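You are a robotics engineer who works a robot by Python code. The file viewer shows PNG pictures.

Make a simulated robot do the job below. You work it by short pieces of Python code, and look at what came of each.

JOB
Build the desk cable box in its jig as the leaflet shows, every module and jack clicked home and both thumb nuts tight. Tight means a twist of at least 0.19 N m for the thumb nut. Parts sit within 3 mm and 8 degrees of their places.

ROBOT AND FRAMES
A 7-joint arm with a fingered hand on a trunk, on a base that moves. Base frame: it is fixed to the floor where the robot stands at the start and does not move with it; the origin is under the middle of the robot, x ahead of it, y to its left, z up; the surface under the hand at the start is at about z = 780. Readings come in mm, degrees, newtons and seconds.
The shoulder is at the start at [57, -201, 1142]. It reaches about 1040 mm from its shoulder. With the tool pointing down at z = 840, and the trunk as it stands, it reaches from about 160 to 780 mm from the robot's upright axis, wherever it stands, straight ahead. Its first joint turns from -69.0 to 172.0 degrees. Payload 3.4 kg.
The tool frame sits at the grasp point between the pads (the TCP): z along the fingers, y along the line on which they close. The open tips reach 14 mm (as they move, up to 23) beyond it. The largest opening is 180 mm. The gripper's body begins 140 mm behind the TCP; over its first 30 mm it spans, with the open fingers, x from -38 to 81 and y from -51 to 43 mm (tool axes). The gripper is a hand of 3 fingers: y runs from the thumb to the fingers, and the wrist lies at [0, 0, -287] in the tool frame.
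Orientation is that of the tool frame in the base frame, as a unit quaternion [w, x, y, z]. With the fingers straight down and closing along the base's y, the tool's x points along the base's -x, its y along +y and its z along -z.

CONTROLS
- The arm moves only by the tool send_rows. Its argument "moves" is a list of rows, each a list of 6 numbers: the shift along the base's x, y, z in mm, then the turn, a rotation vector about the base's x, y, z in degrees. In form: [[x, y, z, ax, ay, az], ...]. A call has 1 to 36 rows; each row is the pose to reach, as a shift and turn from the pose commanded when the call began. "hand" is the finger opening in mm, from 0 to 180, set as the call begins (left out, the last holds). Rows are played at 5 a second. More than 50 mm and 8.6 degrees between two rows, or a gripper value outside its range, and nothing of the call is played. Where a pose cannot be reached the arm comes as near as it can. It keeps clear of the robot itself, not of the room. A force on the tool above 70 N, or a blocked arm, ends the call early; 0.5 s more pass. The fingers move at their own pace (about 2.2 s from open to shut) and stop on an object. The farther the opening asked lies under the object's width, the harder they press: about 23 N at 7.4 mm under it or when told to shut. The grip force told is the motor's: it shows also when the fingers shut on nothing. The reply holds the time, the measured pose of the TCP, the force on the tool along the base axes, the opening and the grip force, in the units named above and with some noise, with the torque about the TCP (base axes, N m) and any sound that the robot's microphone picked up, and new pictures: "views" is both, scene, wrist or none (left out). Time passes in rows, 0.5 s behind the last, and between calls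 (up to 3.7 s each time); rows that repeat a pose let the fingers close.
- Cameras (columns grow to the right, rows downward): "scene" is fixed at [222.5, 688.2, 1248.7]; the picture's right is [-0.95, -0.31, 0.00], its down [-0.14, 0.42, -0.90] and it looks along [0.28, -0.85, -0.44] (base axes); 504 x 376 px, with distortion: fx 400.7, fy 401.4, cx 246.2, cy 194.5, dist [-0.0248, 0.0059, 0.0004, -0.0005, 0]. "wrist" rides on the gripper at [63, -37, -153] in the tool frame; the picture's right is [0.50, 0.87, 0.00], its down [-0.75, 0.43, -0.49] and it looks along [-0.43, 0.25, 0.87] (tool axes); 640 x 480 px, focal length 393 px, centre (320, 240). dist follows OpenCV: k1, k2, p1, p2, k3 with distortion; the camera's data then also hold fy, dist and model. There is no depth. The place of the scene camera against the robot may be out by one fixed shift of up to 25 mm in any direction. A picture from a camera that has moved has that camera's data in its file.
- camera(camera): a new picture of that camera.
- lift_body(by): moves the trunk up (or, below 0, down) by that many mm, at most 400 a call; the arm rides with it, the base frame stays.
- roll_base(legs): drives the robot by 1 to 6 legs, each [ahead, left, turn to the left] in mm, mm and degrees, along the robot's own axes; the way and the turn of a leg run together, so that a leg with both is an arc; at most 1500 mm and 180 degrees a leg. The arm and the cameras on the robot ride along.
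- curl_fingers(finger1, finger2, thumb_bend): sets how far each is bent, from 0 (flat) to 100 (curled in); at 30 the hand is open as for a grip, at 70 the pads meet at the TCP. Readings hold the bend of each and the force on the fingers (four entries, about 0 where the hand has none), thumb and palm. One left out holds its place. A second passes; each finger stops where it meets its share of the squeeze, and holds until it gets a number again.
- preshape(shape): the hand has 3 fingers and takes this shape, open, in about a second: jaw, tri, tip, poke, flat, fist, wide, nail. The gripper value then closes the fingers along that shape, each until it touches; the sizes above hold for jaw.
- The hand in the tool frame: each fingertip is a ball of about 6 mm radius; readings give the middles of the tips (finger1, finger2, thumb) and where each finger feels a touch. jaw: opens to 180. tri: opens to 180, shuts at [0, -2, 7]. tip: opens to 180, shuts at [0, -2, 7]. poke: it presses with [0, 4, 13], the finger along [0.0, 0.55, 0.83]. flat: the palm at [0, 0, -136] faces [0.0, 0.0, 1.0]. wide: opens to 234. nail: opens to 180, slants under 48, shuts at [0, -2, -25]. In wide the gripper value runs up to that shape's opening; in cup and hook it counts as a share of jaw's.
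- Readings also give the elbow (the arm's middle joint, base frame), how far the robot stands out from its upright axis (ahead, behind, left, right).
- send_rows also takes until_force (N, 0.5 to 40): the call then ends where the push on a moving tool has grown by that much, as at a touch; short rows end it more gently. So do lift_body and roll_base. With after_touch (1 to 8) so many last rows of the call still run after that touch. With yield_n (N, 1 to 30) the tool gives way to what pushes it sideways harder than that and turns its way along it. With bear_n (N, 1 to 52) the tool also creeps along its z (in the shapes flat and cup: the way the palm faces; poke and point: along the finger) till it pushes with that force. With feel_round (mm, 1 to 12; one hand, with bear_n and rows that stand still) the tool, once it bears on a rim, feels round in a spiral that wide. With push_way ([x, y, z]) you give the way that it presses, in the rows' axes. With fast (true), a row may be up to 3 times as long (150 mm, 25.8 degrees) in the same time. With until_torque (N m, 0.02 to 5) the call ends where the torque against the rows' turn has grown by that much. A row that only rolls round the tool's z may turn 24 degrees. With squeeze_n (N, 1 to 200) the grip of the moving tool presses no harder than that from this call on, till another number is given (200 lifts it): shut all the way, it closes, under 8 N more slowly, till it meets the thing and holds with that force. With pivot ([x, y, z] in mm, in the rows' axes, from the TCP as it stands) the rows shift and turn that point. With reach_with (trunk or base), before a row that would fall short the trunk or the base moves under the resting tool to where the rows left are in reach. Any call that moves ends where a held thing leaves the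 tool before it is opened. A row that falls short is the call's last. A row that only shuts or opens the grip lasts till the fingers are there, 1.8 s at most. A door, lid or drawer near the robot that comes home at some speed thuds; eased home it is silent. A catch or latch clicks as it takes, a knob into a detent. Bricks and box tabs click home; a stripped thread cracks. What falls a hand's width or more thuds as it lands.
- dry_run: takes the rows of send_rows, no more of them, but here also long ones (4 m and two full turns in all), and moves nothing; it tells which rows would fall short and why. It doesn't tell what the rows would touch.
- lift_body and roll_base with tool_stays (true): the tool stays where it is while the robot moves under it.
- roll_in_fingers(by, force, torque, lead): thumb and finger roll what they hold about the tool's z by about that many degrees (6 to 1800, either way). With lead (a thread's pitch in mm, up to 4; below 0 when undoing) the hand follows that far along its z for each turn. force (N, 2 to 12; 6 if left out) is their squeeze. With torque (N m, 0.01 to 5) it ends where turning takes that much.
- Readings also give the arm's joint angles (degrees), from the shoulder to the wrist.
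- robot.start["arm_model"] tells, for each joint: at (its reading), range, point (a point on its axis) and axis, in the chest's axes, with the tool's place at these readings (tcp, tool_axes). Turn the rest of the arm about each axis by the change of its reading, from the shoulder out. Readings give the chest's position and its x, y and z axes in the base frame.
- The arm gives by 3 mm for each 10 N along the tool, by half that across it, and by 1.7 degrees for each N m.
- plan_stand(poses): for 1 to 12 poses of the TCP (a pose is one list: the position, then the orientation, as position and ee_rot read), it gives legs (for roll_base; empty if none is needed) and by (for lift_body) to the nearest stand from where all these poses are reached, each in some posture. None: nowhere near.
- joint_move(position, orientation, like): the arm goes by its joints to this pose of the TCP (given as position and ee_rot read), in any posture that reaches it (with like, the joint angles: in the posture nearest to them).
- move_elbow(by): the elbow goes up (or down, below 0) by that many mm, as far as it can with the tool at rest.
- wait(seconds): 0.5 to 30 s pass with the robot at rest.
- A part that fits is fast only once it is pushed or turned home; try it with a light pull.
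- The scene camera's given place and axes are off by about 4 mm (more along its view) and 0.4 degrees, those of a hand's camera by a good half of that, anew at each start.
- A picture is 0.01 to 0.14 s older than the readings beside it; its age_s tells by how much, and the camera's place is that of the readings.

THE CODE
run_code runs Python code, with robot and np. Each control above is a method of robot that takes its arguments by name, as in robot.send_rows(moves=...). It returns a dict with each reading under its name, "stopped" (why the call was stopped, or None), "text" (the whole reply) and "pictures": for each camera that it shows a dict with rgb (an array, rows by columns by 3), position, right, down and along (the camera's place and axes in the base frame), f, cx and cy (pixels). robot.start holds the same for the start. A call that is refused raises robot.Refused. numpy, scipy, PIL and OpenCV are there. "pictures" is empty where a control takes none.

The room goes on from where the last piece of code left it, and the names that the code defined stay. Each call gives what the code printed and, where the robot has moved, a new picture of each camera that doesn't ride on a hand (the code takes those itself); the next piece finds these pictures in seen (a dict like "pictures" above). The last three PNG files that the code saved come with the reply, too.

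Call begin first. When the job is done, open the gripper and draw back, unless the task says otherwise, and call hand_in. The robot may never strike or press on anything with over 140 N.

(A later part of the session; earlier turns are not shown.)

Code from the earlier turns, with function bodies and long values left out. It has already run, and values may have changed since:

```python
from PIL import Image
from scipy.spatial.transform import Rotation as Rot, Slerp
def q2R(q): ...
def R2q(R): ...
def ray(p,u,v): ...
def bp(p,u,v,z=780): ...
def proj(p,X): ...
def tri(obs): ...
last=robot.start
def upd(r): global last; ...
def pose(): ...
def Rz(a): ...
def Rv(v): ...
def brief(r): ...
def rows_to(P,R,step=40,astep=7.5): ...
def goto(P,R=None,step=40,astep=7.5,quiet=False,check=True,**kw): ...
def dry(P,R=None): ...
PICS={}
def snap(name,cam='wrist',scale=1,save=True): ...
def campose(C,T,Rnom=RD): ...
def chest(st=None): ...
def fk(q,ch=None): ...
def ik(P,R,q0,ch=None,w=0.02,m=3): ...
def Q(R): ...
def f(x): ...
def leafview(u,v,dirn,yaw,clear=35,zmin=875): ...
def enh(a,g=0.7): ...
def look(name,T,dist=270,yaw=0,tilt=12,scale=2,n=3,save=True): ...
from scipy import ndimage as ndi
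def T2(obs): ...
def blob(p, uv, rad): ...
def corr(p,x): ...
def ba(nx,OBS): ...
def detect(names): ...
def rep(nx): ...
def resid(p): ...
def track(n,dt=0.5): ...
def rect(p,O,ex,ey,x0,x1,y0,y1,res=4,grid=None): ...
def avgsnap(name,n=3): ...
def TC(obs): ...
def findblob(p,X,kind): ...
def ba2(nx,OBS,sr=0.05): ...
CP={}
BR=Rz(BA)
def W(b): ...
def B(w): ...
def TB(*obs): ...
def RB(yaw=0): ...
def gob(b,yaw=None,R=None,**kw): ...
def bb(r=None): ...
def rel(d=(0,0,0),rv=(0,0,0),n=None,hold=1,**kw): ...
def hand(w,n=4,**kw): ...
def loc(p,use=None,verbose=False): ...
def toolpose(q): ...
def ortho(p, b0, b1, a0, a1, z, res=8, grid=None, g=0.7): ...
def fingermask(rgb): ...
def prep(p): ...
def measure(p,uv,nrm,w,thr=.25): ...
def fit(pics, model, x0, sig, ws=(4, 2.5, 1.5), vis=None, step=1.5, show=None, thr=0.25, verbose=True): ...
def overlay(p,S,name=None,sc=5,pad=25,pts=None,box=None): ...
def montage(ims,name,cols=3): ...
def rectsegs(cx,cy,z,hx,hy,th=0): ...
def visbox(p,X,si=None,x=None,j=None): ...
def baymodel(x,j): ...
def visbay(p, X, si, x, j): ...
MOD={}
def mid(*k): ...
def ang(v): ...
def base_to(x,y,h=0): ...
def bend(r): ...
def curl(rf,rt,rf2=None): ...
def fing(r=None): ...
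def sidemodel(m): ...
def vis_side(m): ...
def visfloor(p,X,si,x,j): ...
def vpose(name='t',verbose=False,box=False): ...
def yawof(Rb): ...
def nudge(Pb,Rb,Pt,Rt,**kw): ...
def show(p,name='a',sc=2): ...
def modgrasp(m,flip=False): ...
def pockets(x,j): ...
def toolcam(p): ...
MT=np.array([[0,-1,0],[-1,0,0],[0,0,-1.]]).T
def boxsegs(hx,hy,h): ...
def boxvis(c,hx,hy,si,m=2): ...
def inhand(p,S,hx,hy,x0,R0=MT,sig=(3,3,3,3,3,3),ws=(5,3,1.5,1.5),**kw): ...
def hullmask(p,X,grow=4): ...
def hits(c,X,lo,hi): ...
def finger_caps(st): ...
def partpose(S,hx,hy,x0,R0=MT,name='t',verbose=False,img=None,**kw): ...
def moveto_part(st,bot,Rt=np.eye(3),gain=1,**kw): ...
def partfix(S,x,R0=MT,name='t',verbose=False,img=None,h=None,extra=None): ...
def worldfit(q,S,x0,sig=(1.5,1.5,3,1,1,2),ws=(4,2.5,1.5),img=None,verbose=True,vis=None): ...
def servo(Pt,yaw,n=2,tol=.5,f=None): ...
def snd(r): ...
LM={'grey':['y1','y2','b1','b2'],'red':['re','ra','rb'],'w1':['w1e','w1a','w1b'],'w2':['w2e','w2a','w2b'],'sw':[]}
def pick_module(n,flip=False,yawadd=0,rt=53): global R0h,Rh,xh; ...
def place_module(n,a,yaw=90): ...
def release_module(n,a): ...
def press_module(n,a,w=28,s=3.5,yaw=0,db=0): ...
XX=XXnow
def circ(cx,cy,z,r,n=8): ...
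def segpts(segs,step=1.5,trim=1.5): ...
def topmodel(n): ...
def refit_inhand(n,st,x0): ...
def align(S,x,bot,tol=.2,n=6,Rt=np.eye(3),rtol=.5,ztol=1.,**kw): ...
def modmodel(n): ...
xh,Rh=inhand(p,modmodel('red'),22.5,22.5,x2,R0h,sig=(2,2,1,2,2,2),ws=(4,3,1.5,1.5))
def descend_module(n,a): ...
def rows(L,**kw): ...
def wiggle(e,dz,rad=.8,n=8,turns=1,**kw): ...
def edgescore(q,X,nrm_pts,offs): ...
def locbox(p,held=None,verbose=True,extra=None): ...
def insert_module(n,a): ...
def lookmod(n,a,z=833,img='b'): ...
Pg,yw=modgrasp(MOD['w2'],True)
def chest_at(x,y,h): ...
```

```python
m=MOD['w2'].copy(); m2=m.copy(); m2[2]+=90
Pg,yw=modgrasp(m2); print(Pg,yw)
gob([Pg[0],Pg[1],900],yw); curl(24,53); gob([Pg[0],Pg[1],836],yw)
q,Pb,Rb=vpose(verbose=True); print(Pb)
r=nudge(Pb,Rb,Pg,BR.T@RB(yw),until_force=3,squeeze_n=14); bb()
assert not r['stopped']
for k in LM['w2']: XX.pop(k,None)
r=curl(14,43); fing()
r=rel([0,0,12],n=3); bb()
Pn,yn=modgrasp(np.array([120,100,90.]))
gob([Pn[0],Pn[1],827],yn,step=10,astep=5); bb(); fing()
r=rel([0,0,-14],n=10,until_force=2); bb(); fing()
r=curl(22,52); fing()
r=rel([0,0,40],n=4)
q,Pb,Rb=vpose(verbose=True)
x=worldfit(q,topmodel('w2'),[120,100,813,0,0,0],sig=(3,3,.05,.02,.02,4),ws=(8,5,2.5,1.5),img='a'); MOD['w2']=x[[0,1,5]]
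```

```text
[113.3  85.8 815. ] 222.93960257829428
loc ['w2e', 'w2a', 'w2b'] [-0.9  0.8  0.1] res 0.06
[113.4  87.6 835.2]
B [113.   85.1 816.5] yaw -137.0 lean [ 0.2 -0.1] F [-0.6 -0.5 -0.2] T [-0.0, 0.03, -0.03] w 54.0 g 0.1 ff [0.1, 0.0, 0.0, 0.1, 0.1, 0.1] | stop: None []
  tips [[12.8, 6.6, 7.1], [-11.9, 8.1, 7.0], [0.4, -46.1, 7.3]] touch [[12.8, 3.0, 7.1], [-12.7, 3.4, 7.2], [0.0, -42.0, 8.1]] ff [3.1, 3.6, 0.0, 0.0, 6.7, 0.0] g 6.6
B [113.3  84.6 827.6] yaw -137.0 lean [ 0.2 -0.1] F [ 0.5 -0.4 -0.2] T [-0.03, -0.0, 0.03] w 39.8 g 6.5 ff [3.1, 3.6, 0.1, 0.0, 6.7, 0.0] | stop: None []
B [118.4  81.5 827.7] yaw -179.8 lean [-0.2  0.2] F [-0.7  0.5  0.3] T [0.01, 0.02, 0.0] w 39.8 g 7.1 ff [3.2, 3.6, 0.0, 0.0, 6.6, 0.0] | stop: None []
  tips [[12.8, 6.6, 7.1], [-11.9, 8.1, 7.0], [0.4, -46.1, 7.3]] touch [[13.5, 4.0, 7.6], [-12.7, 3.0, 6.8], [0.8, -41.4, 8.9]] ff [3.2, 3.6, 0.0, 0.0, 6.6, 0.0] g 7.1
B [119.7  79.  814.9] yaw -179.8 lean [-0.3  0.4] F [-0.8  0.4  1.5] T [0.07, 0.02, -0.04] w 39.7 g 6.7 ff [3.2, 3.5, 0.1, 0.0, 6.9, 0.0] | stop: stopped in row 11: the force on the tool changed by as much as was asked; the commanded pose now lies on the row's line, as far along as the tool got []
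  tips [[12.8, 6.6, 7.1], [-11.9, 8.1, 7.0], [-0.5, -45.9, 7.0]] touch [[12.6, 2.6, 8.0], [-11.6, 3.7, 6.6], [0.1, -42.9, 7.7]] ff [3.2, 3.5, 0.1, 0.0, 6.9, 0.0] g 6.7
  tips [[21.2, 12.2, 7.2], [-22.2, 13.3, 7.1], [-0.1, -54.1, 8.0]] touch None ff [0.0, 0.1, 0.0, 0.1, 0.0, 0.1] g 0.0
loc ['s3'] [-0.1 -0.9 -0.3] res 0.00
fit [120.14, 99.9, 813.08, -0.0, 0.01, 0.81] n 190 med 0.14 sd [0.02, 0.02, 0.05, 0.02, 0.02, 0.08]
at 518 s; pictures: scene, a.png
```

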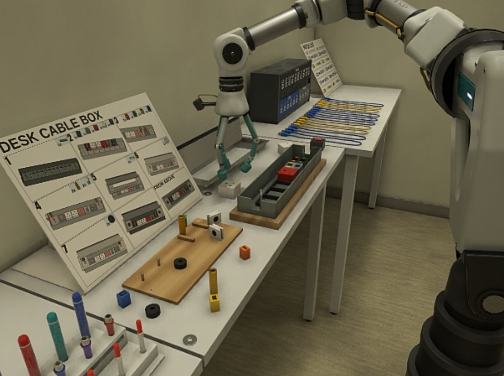

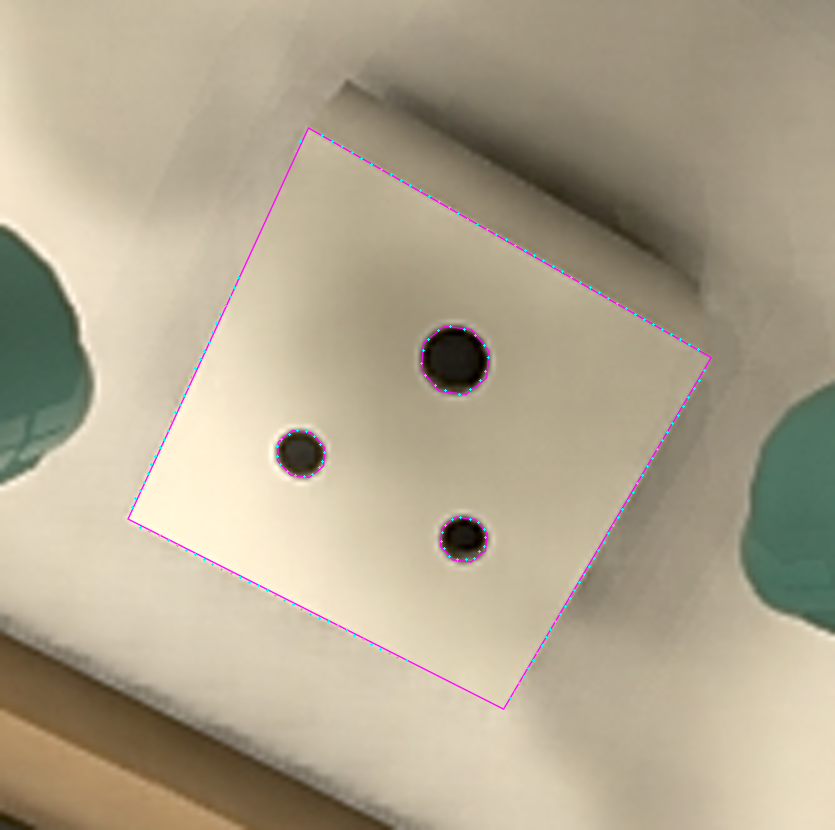

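```python
OFFM=18.0
def modgrasp(m,flip=False):
    th=m[2]+(180 if flip else 0)
    return np.r_[m[:2]-OFFM*np.array([np.cos(np.radians(th)),np.sin(np.radians(th))]),814.5],90+th
def pick_module(n,flip=False,yawadd=0):
    global xh,Rh,R0h
    m=MOD[n]; Pg,yw=modgrasp(m,flip); yw+=yawadd
    gob([Pg[0],Pg[1],900],yw); curl(26,51); gob([Pg[0],Pg[1],835],yw)
    q,Pb,Rb=vpose(verbose=True)
    x=worldfit(q,topmodel(n),[m[0],m[1],813,0,0,m[2]],sig=(2,2,.05,.02,.02,2),img='c')
    Pg,_=modgrasp(np.r_[x[:2],m[2]],flip)
    r=nudge(Pb,Rb,Pg,BR.T@RB(yw),until_force=3,squeeze_n=22); bb()
    if r['stopped']: fing(); return False
    for i in range(2):
        q,Pb,Rb=vpose(); x=worldfit(q,topmodel(n),x,sig=(2,2,.05,.02,.02,2),verbose=False); Pg,_=modgrasp(np.r_[x[:2],m[2]],flip); print(Pb-Pg)
        if abs(Pb-Pg).max()<1: break
        nudge(Pb,Rb,Pg,BR.T@RB(yw),until_force=3)
    for k in LM[n]: XX.pop(k,None)
    r=curl(16.5,40); fing()
    q,Pb,Rb=vpose()
    R0h=MT@Rz(180) if flip else MT
    Rm=Rb.T@Rz(m[2]); xh=np.r_[Rb.T@(np.r_[x[:2],813]-Pb),Rot.from_matrix(Rm@R0h.T).as_rotvec(degrees=True)]; print('expected',np.round(xh,2).tolist())
    r=rel([0,0,15],n=3); r=rel([0,0,75],n=4); bb(); fing()
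    return True
def over_bay(n,a,yaw=90):
    global xh,Rh
    off=BR.T@RB(yaw)@xh[:3]
    gob([-off[0],a-off[1],905],yaw); gob([-off[0],a-off[1],880],yaw)
    p=avgsnap('h')
    xh,Rh=inhand(p,modmodel(n),22.5,22.5,xh,R0h,sig=(2,2,.1,.4,.4,2))
    Image.fromarray(inhand.im).save('b.png')
gob([120,90,900],135)
if pick_module('w2'): over_bay('w2',24.5)
```

```text
fit [119.6, 100.45, 813.11, 0.01, 0.0, 0.77] n 191 med 0.21 sd [0.02, 0.03, 0.05, 0.02, 0.02, 0.08]
B [100.5 100.3 812.3] yaw 91.0 lean [ 0.1 -0.1] F [-0.3  0.2  0.1] T [-0.02, 0.03, 0.01] w 54.0 g 0.1 ff [0.1, 0.0, 0.1, 0.0, 0.0, 0.0] | stop: None []
[-1.   0.5 -0.8]
[ 0.1 -0.4  0. ]
  tips [[14.6, 9.3, 6.6], [-15.2, 9.0, 8.0], [-0.5, -43.9, 7.6]] touch [[15.0, 5.3, 7.0], [-14.8, 5.4, 7.9], [0.6, -40.2, 6.7]] ff [4.1, 4.3, 0.0, 0.0, 8.3, 0.0] g 8.2
expected [-0.25, -17.92, 1.67, -0.1, -0.06, 0.08]
B [102.3  97.3 902.1] yaw 91.0 lean [ 0.1 -0.1] F [ 0.  -0.3 -0.7] T [-0.01, 0.03, -0.03] w 40.3 g 8.8 ff [4.3, 4.3, 0.0, 0.0, 8.7, 0.0] | stop: None []
  tips [[14.6, 9.3, 6.6], [-15.2, 9.0, 8.0], [-0.5, -43.9, 7.6]] touch [[15.2, 4.8, 7.6], [-15.2, 4.7, 9.1], [0.5, -40.5, 7.1]] ff [4.3, 4.3, 0.0, 0.0, 8.7, 0.0] g 8.8
fit [-0.72, -18.02, 1.13, -0.53, 2.08, 0.59] n 244 med 0.20 sd [0.03, 0.02, 0.09, 0.12, 0.06, 0.07]
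at 534 s; pictures: scene, c.png, b.png
```

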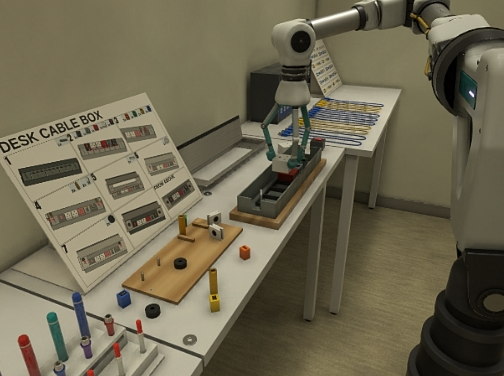

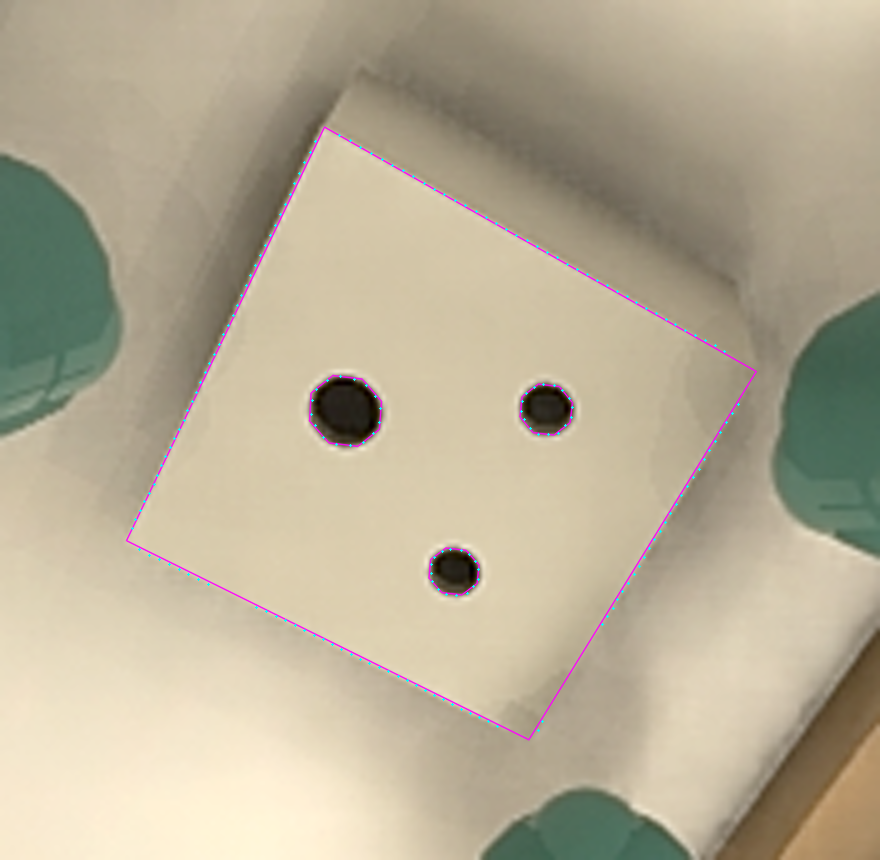

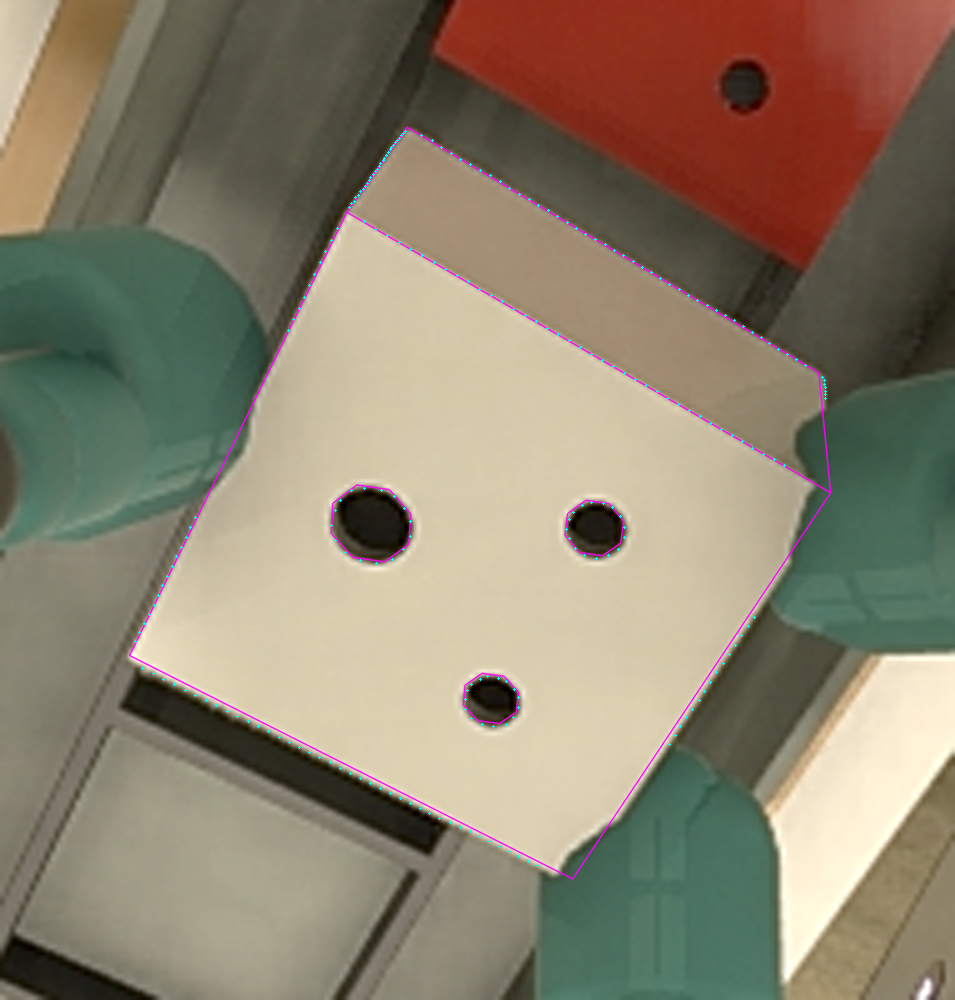

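```python
def measure(p,uv,nrm,w,thr=.25):
    prep(p); ts=np.arange(-w-.5,w+.51,.25)
    U=uv[:,None,:]+ts[None,:,None]*nrm[:,None,:]-.5
    prof=np.stack([ndi.map_coordinates(g,[U[...,1],U[...,0]],order=1,mode='nearest') for g in p['g']],-1)
    prof=prof**2/(2*prof.mean(1,keepdims=True))
    gr=np.linalg.norm(prof[:,4:]-prof[:,:-4],axis=-1)/np.sqrt(3); tt=ts[2:-2]
    i=np.argmax(gr*(1-.3*(tt/w)**2),1); ar=np.arange(len(uv))
    ok=(i>0)&(i<len(tt)-1)&(gr[ar,i]>thr)
    wt=np.clip(gr-.7*gr[ar,i][:,None],0,None)*(abs(tt[None]-tt[i][:,None])<=1.01)
    off=(wt*tt).sum(1)/np.maximum(wt.sum(1),1e-9)
    ii=np.clip(uv.astype(int),0,[639,479])
    ok&=(uv[:,0]>4)&(uv[:,0]<635)&(uv[:,1]>4)&(uv[:,1]<475)&~p['mask'][ii[:,1],ii[:,0]]
    return off,ok,np.clip(gr[ar,i],0,1.)
def prep(p):
    if p.get('gv')!=2:
        p['g']=[np.sqrt(ndi.gaussian_filter(p['rgb'][...,i].astype(float),.6)+4) for i in range(3)]; p['gv']=2
    if 'mask' not in p: p['mask']=fingermask(p['rgb'])
    return p
pics=[CP[n] for n in CP if n[0] in 'BCD']
for n,m in (('w1',MOD['w1']),('black',MOD['black']),('red',MOD['red'])):
    fit(pics,lambda x,j:W(rectsegs(x[0],x[1],x[3],x[4],x[5],x[2])),np.r_[m,813,22.5,22.5],[2,2,3,2,1,1],ws=(2,1.5))
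fit(pics,baymodel,[0,0,0,801.5,49,23.1],[1,1,1,2,1,1],ws=(2,1.5),vis=visbay,step=3)
fit(pics,lambda x,j:W(rectsegs(x[0],x[1],x[3],x[4],x[5],x[2])),[0,0,0,839,47.6,205],[1,1,1,2,1,1],ws=(1.5,1.2),step=3)
fit(pics,lambda x,j:W(rectsegs(x[0],x[1],x[3],x[4],x[5],x[2])),[0,0,0,839,45.1,202.5],[1,1,1,2,1,1],ws=(1.5,1.2),step=3)
xh,Rh=inhand(PICS['h'],modmodel('w2'),22.5,22.5,xh,R0h,sig=(2,2,1,1,1,2)); Image.fromarray(inhand.im).save('b.png')
```

```text
fit [85.66, -263.59, 45.13, 812.98, 22.56, 22.56] n 1285 med 0.08 sd [0.01, 0.01, 0.04, 0.02, 0.01, 0.01]
fit [123.42, -33.09, 8.82, 812.88, 22.44, 22.42] n 2028 med 0.14 sd [0.01, 0.01, 0.03, 0.02, 0.01, 0.01]
fit [131.95, 197.73, 8.6, 813.11, 22.45, 22.47] n 909 med 0.09 sd [0.02, 0.02, 0.05, 0.03, 0.01, 0.01]
fit [-0.0, -0.03, -0.01, 801.75, 49.03, 23.1] n 2351 med 0.11 sd [0.01, 0.01, 0.01, 0.03, 0.01, 0.01]
fit [-0.03, -0.03, -0.0, 839.05, 47.81, 205.02] n 4191 med 0.17 sd [0.01, 0.01, 0.0, 0.01, 0.01, 0.01]
fit [0.03, -0.01, 0.0, 838.93, 45.19, 202.24] n 4259 med 0.12 sd [0.0, 0.01, 0.0, 0.01, 0.0, 0.01]
fit [-0.26, -17.98, -0.61, -0.68, 1.93, 0.57] n 238 med 0.08 sd [0.03, 0.02, 0.08, 0.1, 0.05, 0.06]
at 534 s; pictures: b.png
```

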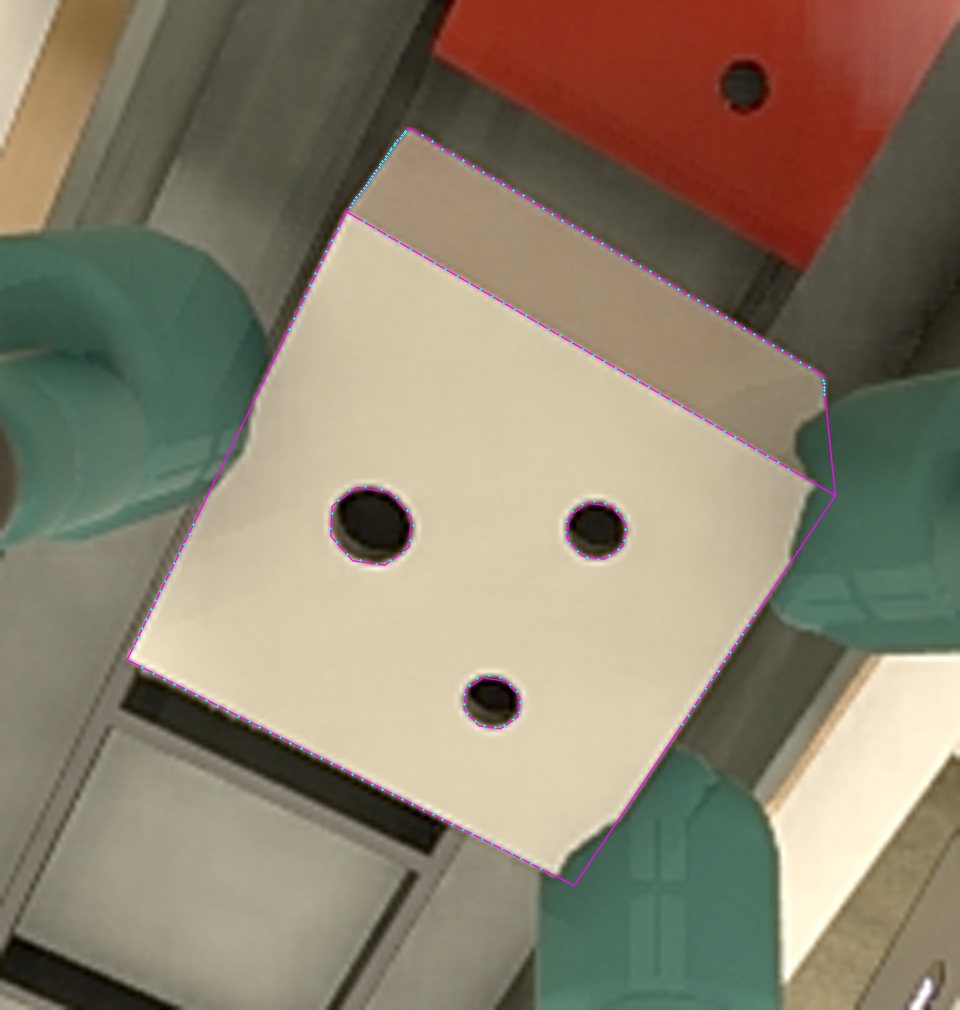

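```python
xh[2]=-0.1; xh[0]=-0.38
Sw=modmodel('w2')@(Rv(xh[3:6])@R0h).T+xh[:3]
def truepose(held=None):
    p=avgsnap('t',2); q=locbox(p,held,False); return toolpose(q)
P0_,R0_=truepose(Sw); cmd=np.zeros(3)
for ax in (0,1,2):
    for i in range(10):
        d=np.zeros(3); d[ax]=.2 if i<7 else -.2; cmd+=d
        upd(robot.send_rows(moves=[list(d)+[0,0,0]]*2))
        P,R=truepose(Sw); print(np.round(cmd,1).tolist(),np.round(P-P0_,2).tolist(),np.round(Rot.from_matrix(R@R0_.T).as_rotvec(degrees=True),2).tolist())
```

```text
[0.2, 0.0, 0.0] [-0.16, -0.74, -0.82] [0.01, 0.04, -0.0]
[0.4, 0.0, 0.0] [0.66, -1.24, -0.55] [0.02, 0.03, -0.01]
[0.6, 0.0, 0.0] [0.64, -1.2, -0.59] [0.02, 0.04, -0.01]
[0.8, 0.0, 0.0] [0.64, -1.23, -0.57] [0.02, 0.04, -0.01]
[1.0, 0.0, 0.0] [0.65, -1.24, -0.56] [0.02, 0.04, -0.01]
[1.2, 0.0, 0.0] [0.64, -1.22, -0.59] [0.02, 0.04, -0.01]
[1.4, 0.0, 0.0] [1.16, -1.49, -1.01] [0.03, 0.05, -0.0]
[1.2, 0.0, 0.0] [1.15, -1.45, -1.01] [0.03, 0.06, -0.01]
[1.0, 0.0, 0.0] [1.15, -1.45, -1.02] [0.03, 0.06, -0.0]
[0.8, 0.0, 0.0] [1.13, -1.46, -1.0] [0.03, 0.04, -0.0]
[0.8, 0.2, 0.0] [1.15, -1.45, -1.01] [0.03, 0.06, -0.0]
[0.8, 0.4, 0.0] [1.15, -1.45, -1.0] [0.03, 0.06, -0.0]
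[0.8, 0.6, 0.0] [1.14, -1.45, -1.0] [0.03, 0.05, -0.0]
[0.8, 0.8, 0.0] [1.14, -1.45, -1.01] [0.03, 0.06, -0.0]
[0.8, 1.0, 0.0] [1.13, -1.46, -1.03] [0.03, 0.04, -0.01]
[0.8, 1.2, 0.0] [0.51, -0.29, -0.75] [-0.02, 0.01, 0.01]
[0.8, 1.4, 0.0] [0.54, -0.26, -0.73] [-0.02, 0.01, 0.0]
[0.8, 1.2, 0.0] [0.56, -0.08, -0.82] [-0.04, 0.04, 0.01]
[0.8, 1.0, 0.0] [0.54, -0.26, -0.73] [-0.03, 0.01, 0.01]
[0.8, 0.8, 0.0] [1.0, -0.55, -1.14] [-0.03, 0.02, 0.0]
[0.8, 0.8, 0.2] [1.01, -0.51, -1.19] [-0.01, 0.02, -0.01]
[0.8, 0.8, 0.4] [0.22, -0.12, -0.55] [-0.02, 0.02, 0.01]
[0.8, 0.8, 0.6] [0.23, -0.14, -0.55] [-0.02, 0.04, 0.01]
[0.8, 0.8, 0.8] [-0.26, -0.37, -0.18] [-0.02, 0.07, -0.0]
[0.8, 0.8, 1.0] [-0.27, -0.65, -0.04] [-0.0, 0.06, -0.0]
[0.8, 0.8, 1.2] [-0.26, -0.39, -0.17] [-0.02, 0.07, -0.0]
[0.8, 0.8, 1.4] [0.29, -0.53, -0.05] [0.03, -0.04, -0.01]
[0.8, 0.8, 1.2] [0.25, -0.53, -0.03] [0.04, -0.04, -0.01]
[0.8, 0.8, 1.0] [0.27, -0.52, -0.01] [0.03, -0.04, -0.01]
[0.8, 0.8, 0.8] [0.25, -0.53, -0.03] [0.04, -0.03, -0.01]
at 568 s; pictures: scene
```

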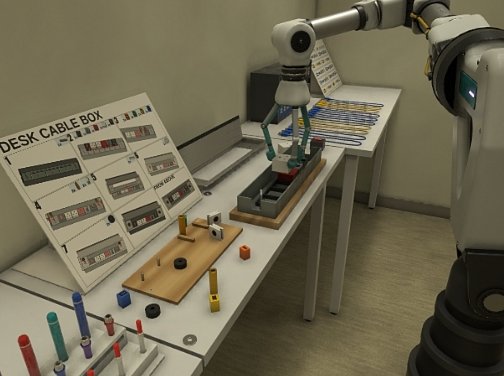

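```python
def path_rows(st,L):
    # L: list of (bottom centre, rotvec) of the part; returns rows in the box frame
    out=[]
    for bot,rv in L:
        dR=Rv(rv)@st['Rm'].T
        out.append(list(np.array(bot,float)+dR@(st['Pb']-st['bot'])-st['Pb'])+list(Rot.from_matrix(dR).as_rotvec(degrees=True)))
    return out
def interp(K,ns):
    L=[]
    for (p0,r0),(p1,r1),n in zip(K[:-1],K[1:],ns):
        for i in range(1,n+1): L.append((np.array(p0)+(np.array(p1)-np.array(p0))*i/n,np.array(r0)+(np.array(r1)-np.array(r0))*i/n))
    return L
def corner_insert(n,a,sb=1,sa=1):
    S=modmodel(n); tv=np.array([-3.*sa,3.*sb,0]); o=np.array([sb,sa,0.]); c=np.array([0,a,0.])
    st=partfix(S,xh,R0h)
    for z in (828,816):
        r=moveto_part(st,c-o*.5+[0,0,z],Rv(tv),until_force=4)
        if r['stopped']: bb(); return None
        st=partfix(S,xh,R0h)
    st=align(S,xh,c-o+[0,0,806.5],Rt=Rv(tv),R0=R0h,tol=.6,rtol=.7,n=3)
    if abs(st['bot']-(c-o))[:2].max()>.9: print('not aligned'); return None
    K=[(st['bot'],tv),(c-o+[0,0,802.7],tv),(c+o*1.3+[0,0,802.2],tv),(c+o*1.0+[0,0,799.5],tv*0),(c+[0,0,798.3],tv*0)]
    R_=path_rows(st,interp(K,[4,4,6,3])); r=rows(R_+[R_[-1]]); bb(); fing()
    return lookmod(n,a,831)
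x=corner_insert('w2',24.5)
```

```text
top [-1.05, 24.12, 879.71] bot [-1.39, 23.05, 847.73] rot [-1.92, 0.61, -0.64] | tcp [-19.   23.8 879.6] read [-19.4  23.3 880.1]
top [1.6, 25.52, 858.95] bot [0.06, 23.97, 827.03] rot [-2.79, 2.77, 0.1] | tcp [-16.4  24.9 859.5] read [-16.9  25.3 859.7]
top [0.37, 25.13, 848.22] bot [-1.48, 23.49, 816.32] rot [-2.93, 3.32, 0.1] | tcp [-17.6  24.6 849. ] read [-18.3  24.7 849.2]
top [0.4, 25.13, 848.24] bot [-1.45, 23.5, 816.34] rot [-2.93, 3.32, 0.09] | tcp [-17.6  24.6 849. ] read [-18.3  24.7 849.3]
top [1.28, 25.92, 838.7] bot [-0.56, 24.25, 806.79] rot [-2.99, 3.31, 0.11] | tcp [-16.7  25.3 839.4] read [-16.   25.6 839.7]
top [1.33, 25.91, 838.75] bot [-0.51, 24.24, 806.85] rot [-2.99, 3.3, 0.1] | tcp [-16.6  25.3 839.5] read [-16.   25.6 839.7]
top [0.96, 25.66, 838.26] bot [-0.89, 23.98, 806.36] rot [-3.01, 3.32, 0.11] | tcp [-17.   25.1 839. ] read [-17.4  25.  839.3]
B [-17.8  22.6 831.4] yaw 90.2 lean [0.8 1.8] F [-0.6  1.  -0.4] T [0.01, 0.01, -0.01] w 39.9 g 8.7 ff [4.3, 4.4, 0.0, 0.0, 8.9, 0.0] | stop: None []
  tips [[13.8, 9.1, 6.4], [-15.2, 9.0, 8.0], [-0.5, -43.9, 7.6]] touch [[13.2, 5.2, 6.2], [-14.7, 5.1, 8.0], [0.1, -39.9, 7.0]] ff [4.3, 4.4, 0.0, 0.0, 8.9, 0.0] g 8.7
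fit [0.18, 23.76, 832.5, -0.33, 0.37, -0.16] n 162 med 0.08 sd [0.02, 0.06, 0.15, 0.15, 0.24, 0.08]
bot [ -0.   23.6 800.5] tcp [-17.9  23.6 831.2]
at 581 s; pictures: scene, b.png
```

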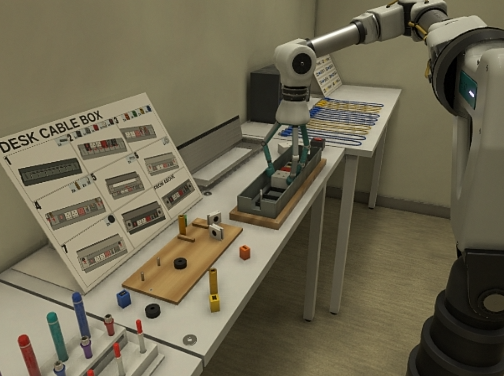

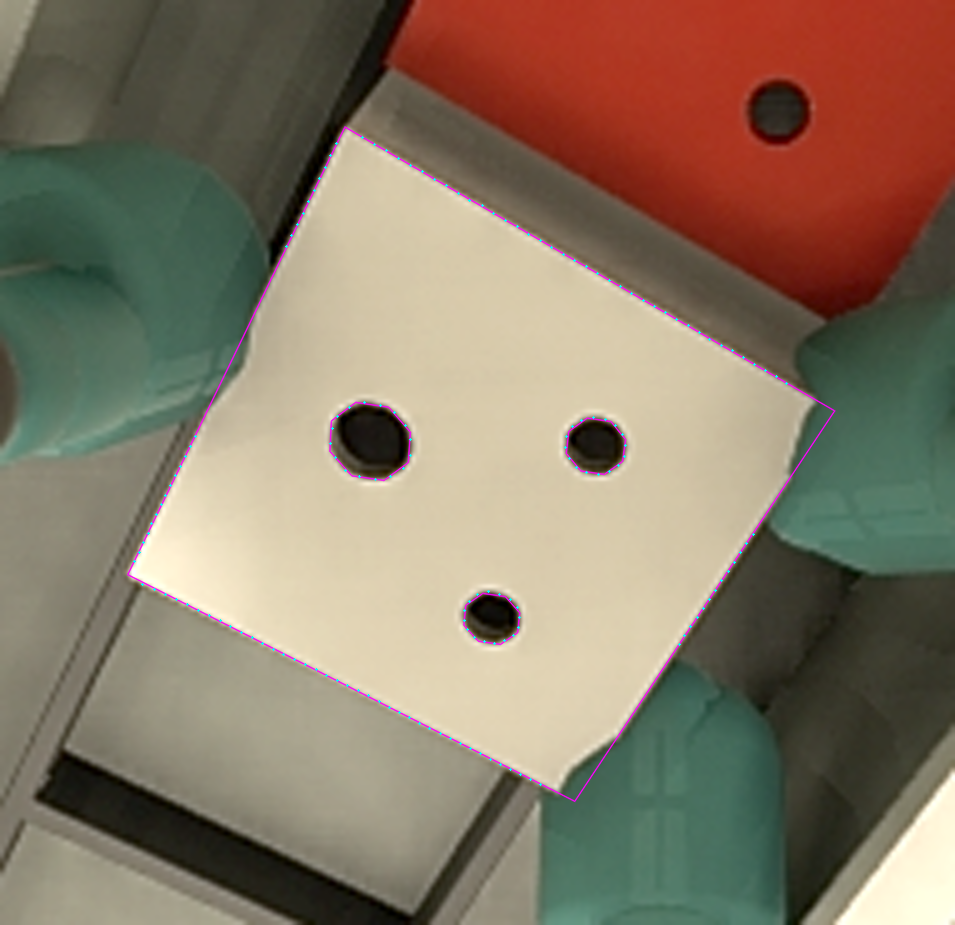

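```python
def finish_module(n,a,**kw):
    r=rel([0,0.3,-2.5],n=4,until_force=3); bb(); fing()
    x=lookmod(n,a,831)
    if x[2]>832.3: print('high'); return False
    r=curl(21,48); bb(); fing()
    r=rel([0,0,30],n=4)
    p=avgsnap('t'); q=locbox(p,verbose=False); x=worldfit(q,topmodel(n),[0,a,830.5,0,0,0],img='b',ws=(5,3,2,1.5))
    if abs(x[0])<1.5 and abs(x[1]-a)<1.5 and x[2]<832.5: return press_module(n,a,**kw)
print(finish_module('w2',24.5,s=0))
```

```text
B [-18.9  24.  830.2] yaw 90.2 lean [0.8 1.8] F [-1.   0.5  1.7] T [-0.03, -0.0, -0.01] w 39.9 g 9.4 ff [4.5, 4.8, 0.0, 0.0, 8.9, 0.1] | stop: stopped in row 5: the force on the tool changed by as much as was asked; the commanded pose now lies on the row's line, as far along as the tool got []
  tips [[13.8, 9.1, 6.4], [-15.1, 9.6, 7.0], [-0.5, -43.9, 7.6]] touch [[14.3, 4.7, 6.3], [-14.8, 5.7, 8.1], [-0.1, -39.8, 7.6]] ff [4.5, 4.8, 0.0, 0.0, 8.9, 0.1] g 9.4
fit [0.21, 24.03, 831.16, -0.57, 0.27, -0.14] n 162 med 0.08 sd [0.02, 0.06, 0.15, 0.15, 0.24, 0.08]
bot [  0.1  23.7 799.2] tcp [-17.7  24.  829.7]
B [-18.6  24.2 829.8] yaw 90.2 lean [0.8 1.8] F [-0.   1.1 -0.1] T [0.01, 0.04, -0.02] w 47.9 g 0.1 ff [0.2, 0.0, 0.0, 0.0, 0.0, 0.0] | stop: None []
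  tips [[19.6, 10.5, 7.4], [-19.4, 10.8, 8.3], [-0.5, -48.7, 7.5]] touch None ff [0.2, 0.0, 0.0, 0.0, 0.0, 0.0] g 0.1
fit [0.32, 23.93, 831.35, -0.53, 0.39, -0.14] n 212 med 0.07 sd [0.02, 0.05, 0.14, 0.15, 0.25, 0.07]
servo [ -0.6  24.6 849.2]
B [ -1.4  26.1 844.3] yaw 0.1 lean [0. 0.] F [-0.7 -0.1  1.2] T [-0.01, 0.02, 0.01] w 28.4 g 0.1 ff [1.1, 0.4, 0.1, 0.0, 0.0, 0.0] | stop: None []
  tips [[18.1, 9.6, 6.8], [-17.4, 10.8, 6.9], [-0.2, -21.2, 7.2]] touch [[19.3, 7.3, 15.2], [-19.4, 7.9, 14.9], None] ff [1.1, 0.4, 0.1, 0.0, 0.0, 0.0] g 0.1
  z 842.8 [-0.3 -0.3  5.5] []
  z 842.0 [-1.9 -2.1  5.2] []
  z 840.7 [-2.1 -0.2  4.7] []
  z 840.0 [ 0.3 -0.4  6.1] []
  z 840.3 [-0.6  0.1  8.3] []
  z 840.0 [-0.8 -1.3 10.9] []
  z 839.9 [ 0.   0.  12.8] []
  z 836.8 [-0.3 -1.8 11.7] []
  z 836.1 [-0.8 -2.  11.8] ['heard: snap']
  z 834.8 [-0.5 -2.6 16.2] []
fit [-0.14, 25.06, 823.2, -0.94, -0.55, -0.07] n 149 med 0.07 sd [0.12, 0.06, 0.44, 0.42, 0.4, 0.1]
True
at 611 s; pictures: scene, b.png, a.png
```

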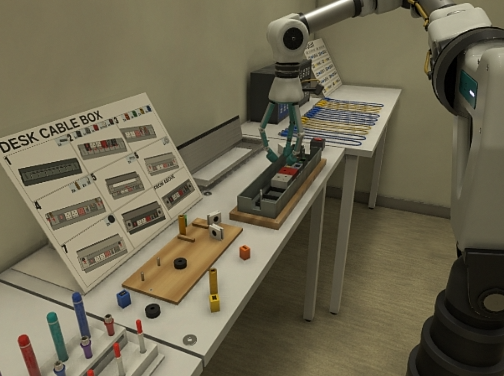

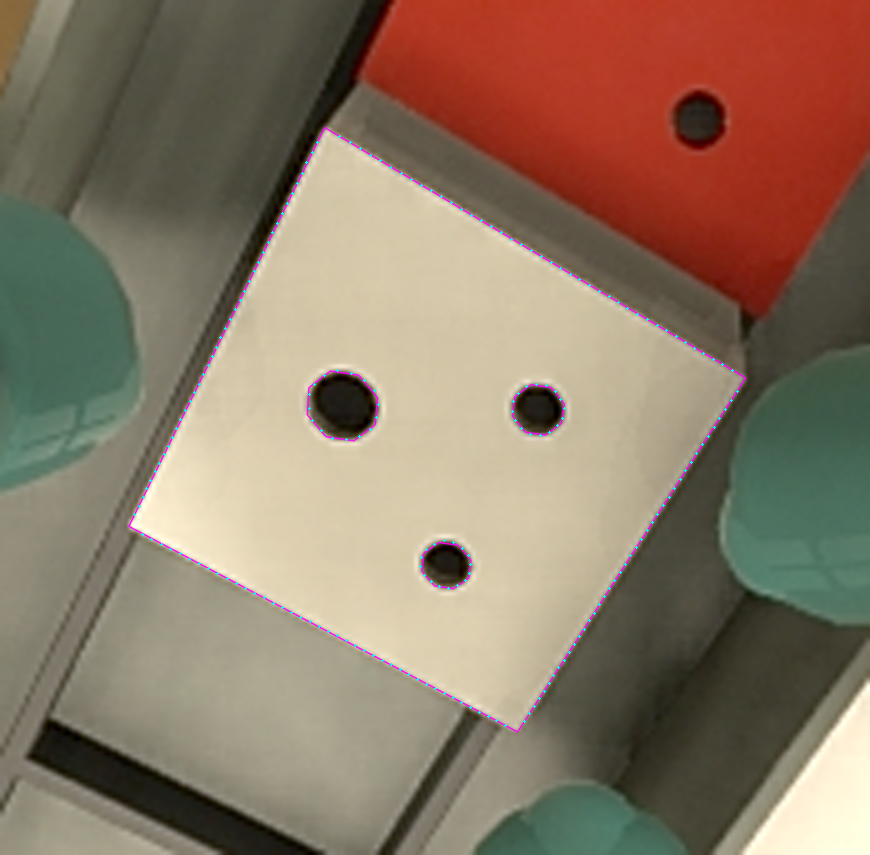

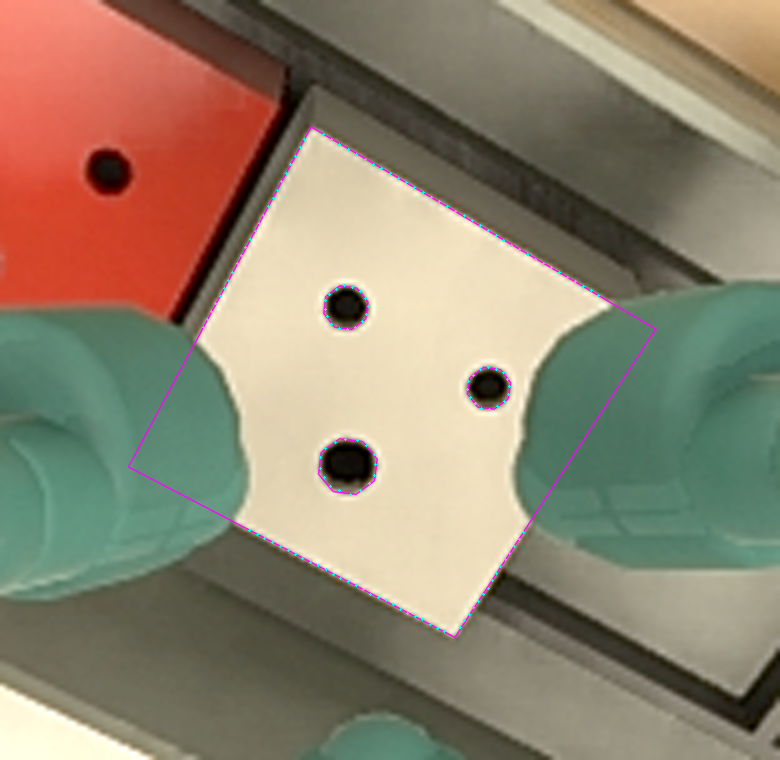

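```python
def over_bay(n,a,yaw=90):
    global xh,Rh
    off=BR.T@RB(yaw)@xh[:3]
    gob([-off[0],a-off[1],905],yaw); gob([-off[0],a-off[1],880],yaw)
    p=avgsnap('h')
    xh,Rh=inhand(p,modmodel(n),22.5,22.5,xh,R0h,sig=(2,2,.25,.7,.7,2))
    Image.fromarray(inhand.im).save('b.png')
gob([0,0,915],45); gob([60,-250,915],130)
if pick_module('w1'): over_bay('w1',73.5)
```

```text
loc ['s1', 's2'] [ 0.1 -0.1  0. ] res 0.08
fit [86.95, -264.36, 813.0, 0.0, -0.0, 47.46] n 15 med 0.11 sd [0.27, 0.13, 0.05, 0.02, 0.02, 0.89]
B [  74.8 -276.8  815.2] yaw 135.3 lean [0.3 0. ] F [ 1.2  1.1 -0.2] T [0.02, -0.01, 0.0] w 53.6 g 0.1 ff [0.0, 0.0, 0.0, 0.0, 0.0, 0.0] | stop: None []
[ 0.7 -0.3 -0.2]
  tips [[15.8, 8.9, 6.4], [-15.3, 8.4, 7.1], [0.5, -42.5, 7.5]] touch None ff [0.1, 0.0, 0.0, 0.0, 0.0, 0.0] g 0.1
expected [-0.58, -17.78, 1.26, -0.22, -0.13, -0.01]
B [  74.1 -277.   906.9] yaw 135.3 lean [0.3 0. ] F [-0.6  0.7 -0.1] T [0.01, -0.02, 0.01] w 38.7 g 0.1 ff [0.0, 0.1, 0.0, 0.0, 0.0, 0.0] | stop: None []
  tips [[15.8, 8.9, 6.4], [-15.3, 8.4, 7.1], [0.5, -42.5, 7.5]] touch None ff [0.0, 0.1, 0.0, 0.0, 0.0, 0.0] g 0.1
fit [-0.94, -15.97, 1.32, 1.33, -0.09, -0.2] n 96 med 0.13 sd [0.15, 0.03, 0.23, 0.16, 0.49, 0.09]
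at 631 s; pictures: scene, c.png, b.png
```

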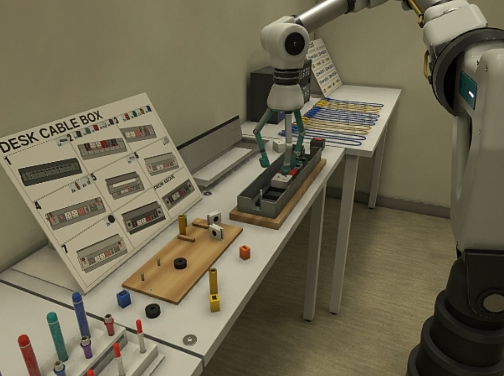

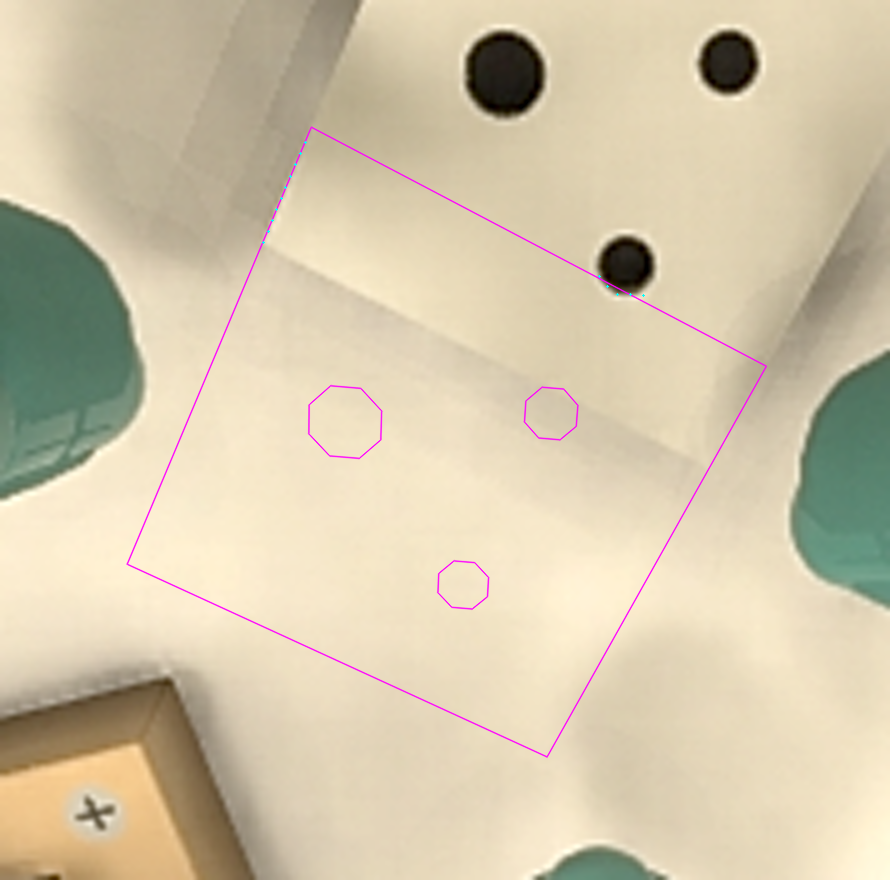

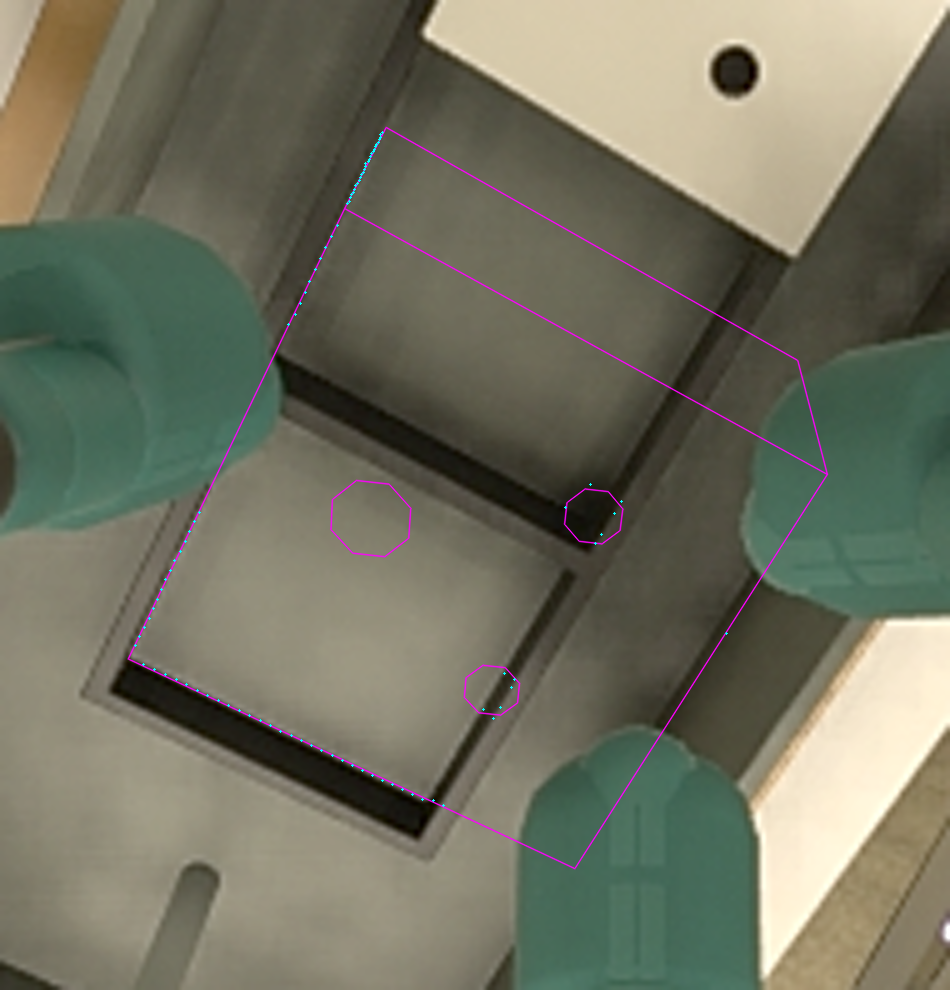

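```python
gob([0,60,920],90); hand(150,6); gob([40,-250,930],110)
q,Pb,Rb=vpose(verbose=True); show(q,'a')
Image.fromarray(ortho(q,-60,200,-400,-170,813,5,20)).save('b.png')
```

```text
loc ['s1', 's2'] [ 1.4  0.5 -0.1] res 0.03
at 637 s; pictures: scene, a.png, b.png
```

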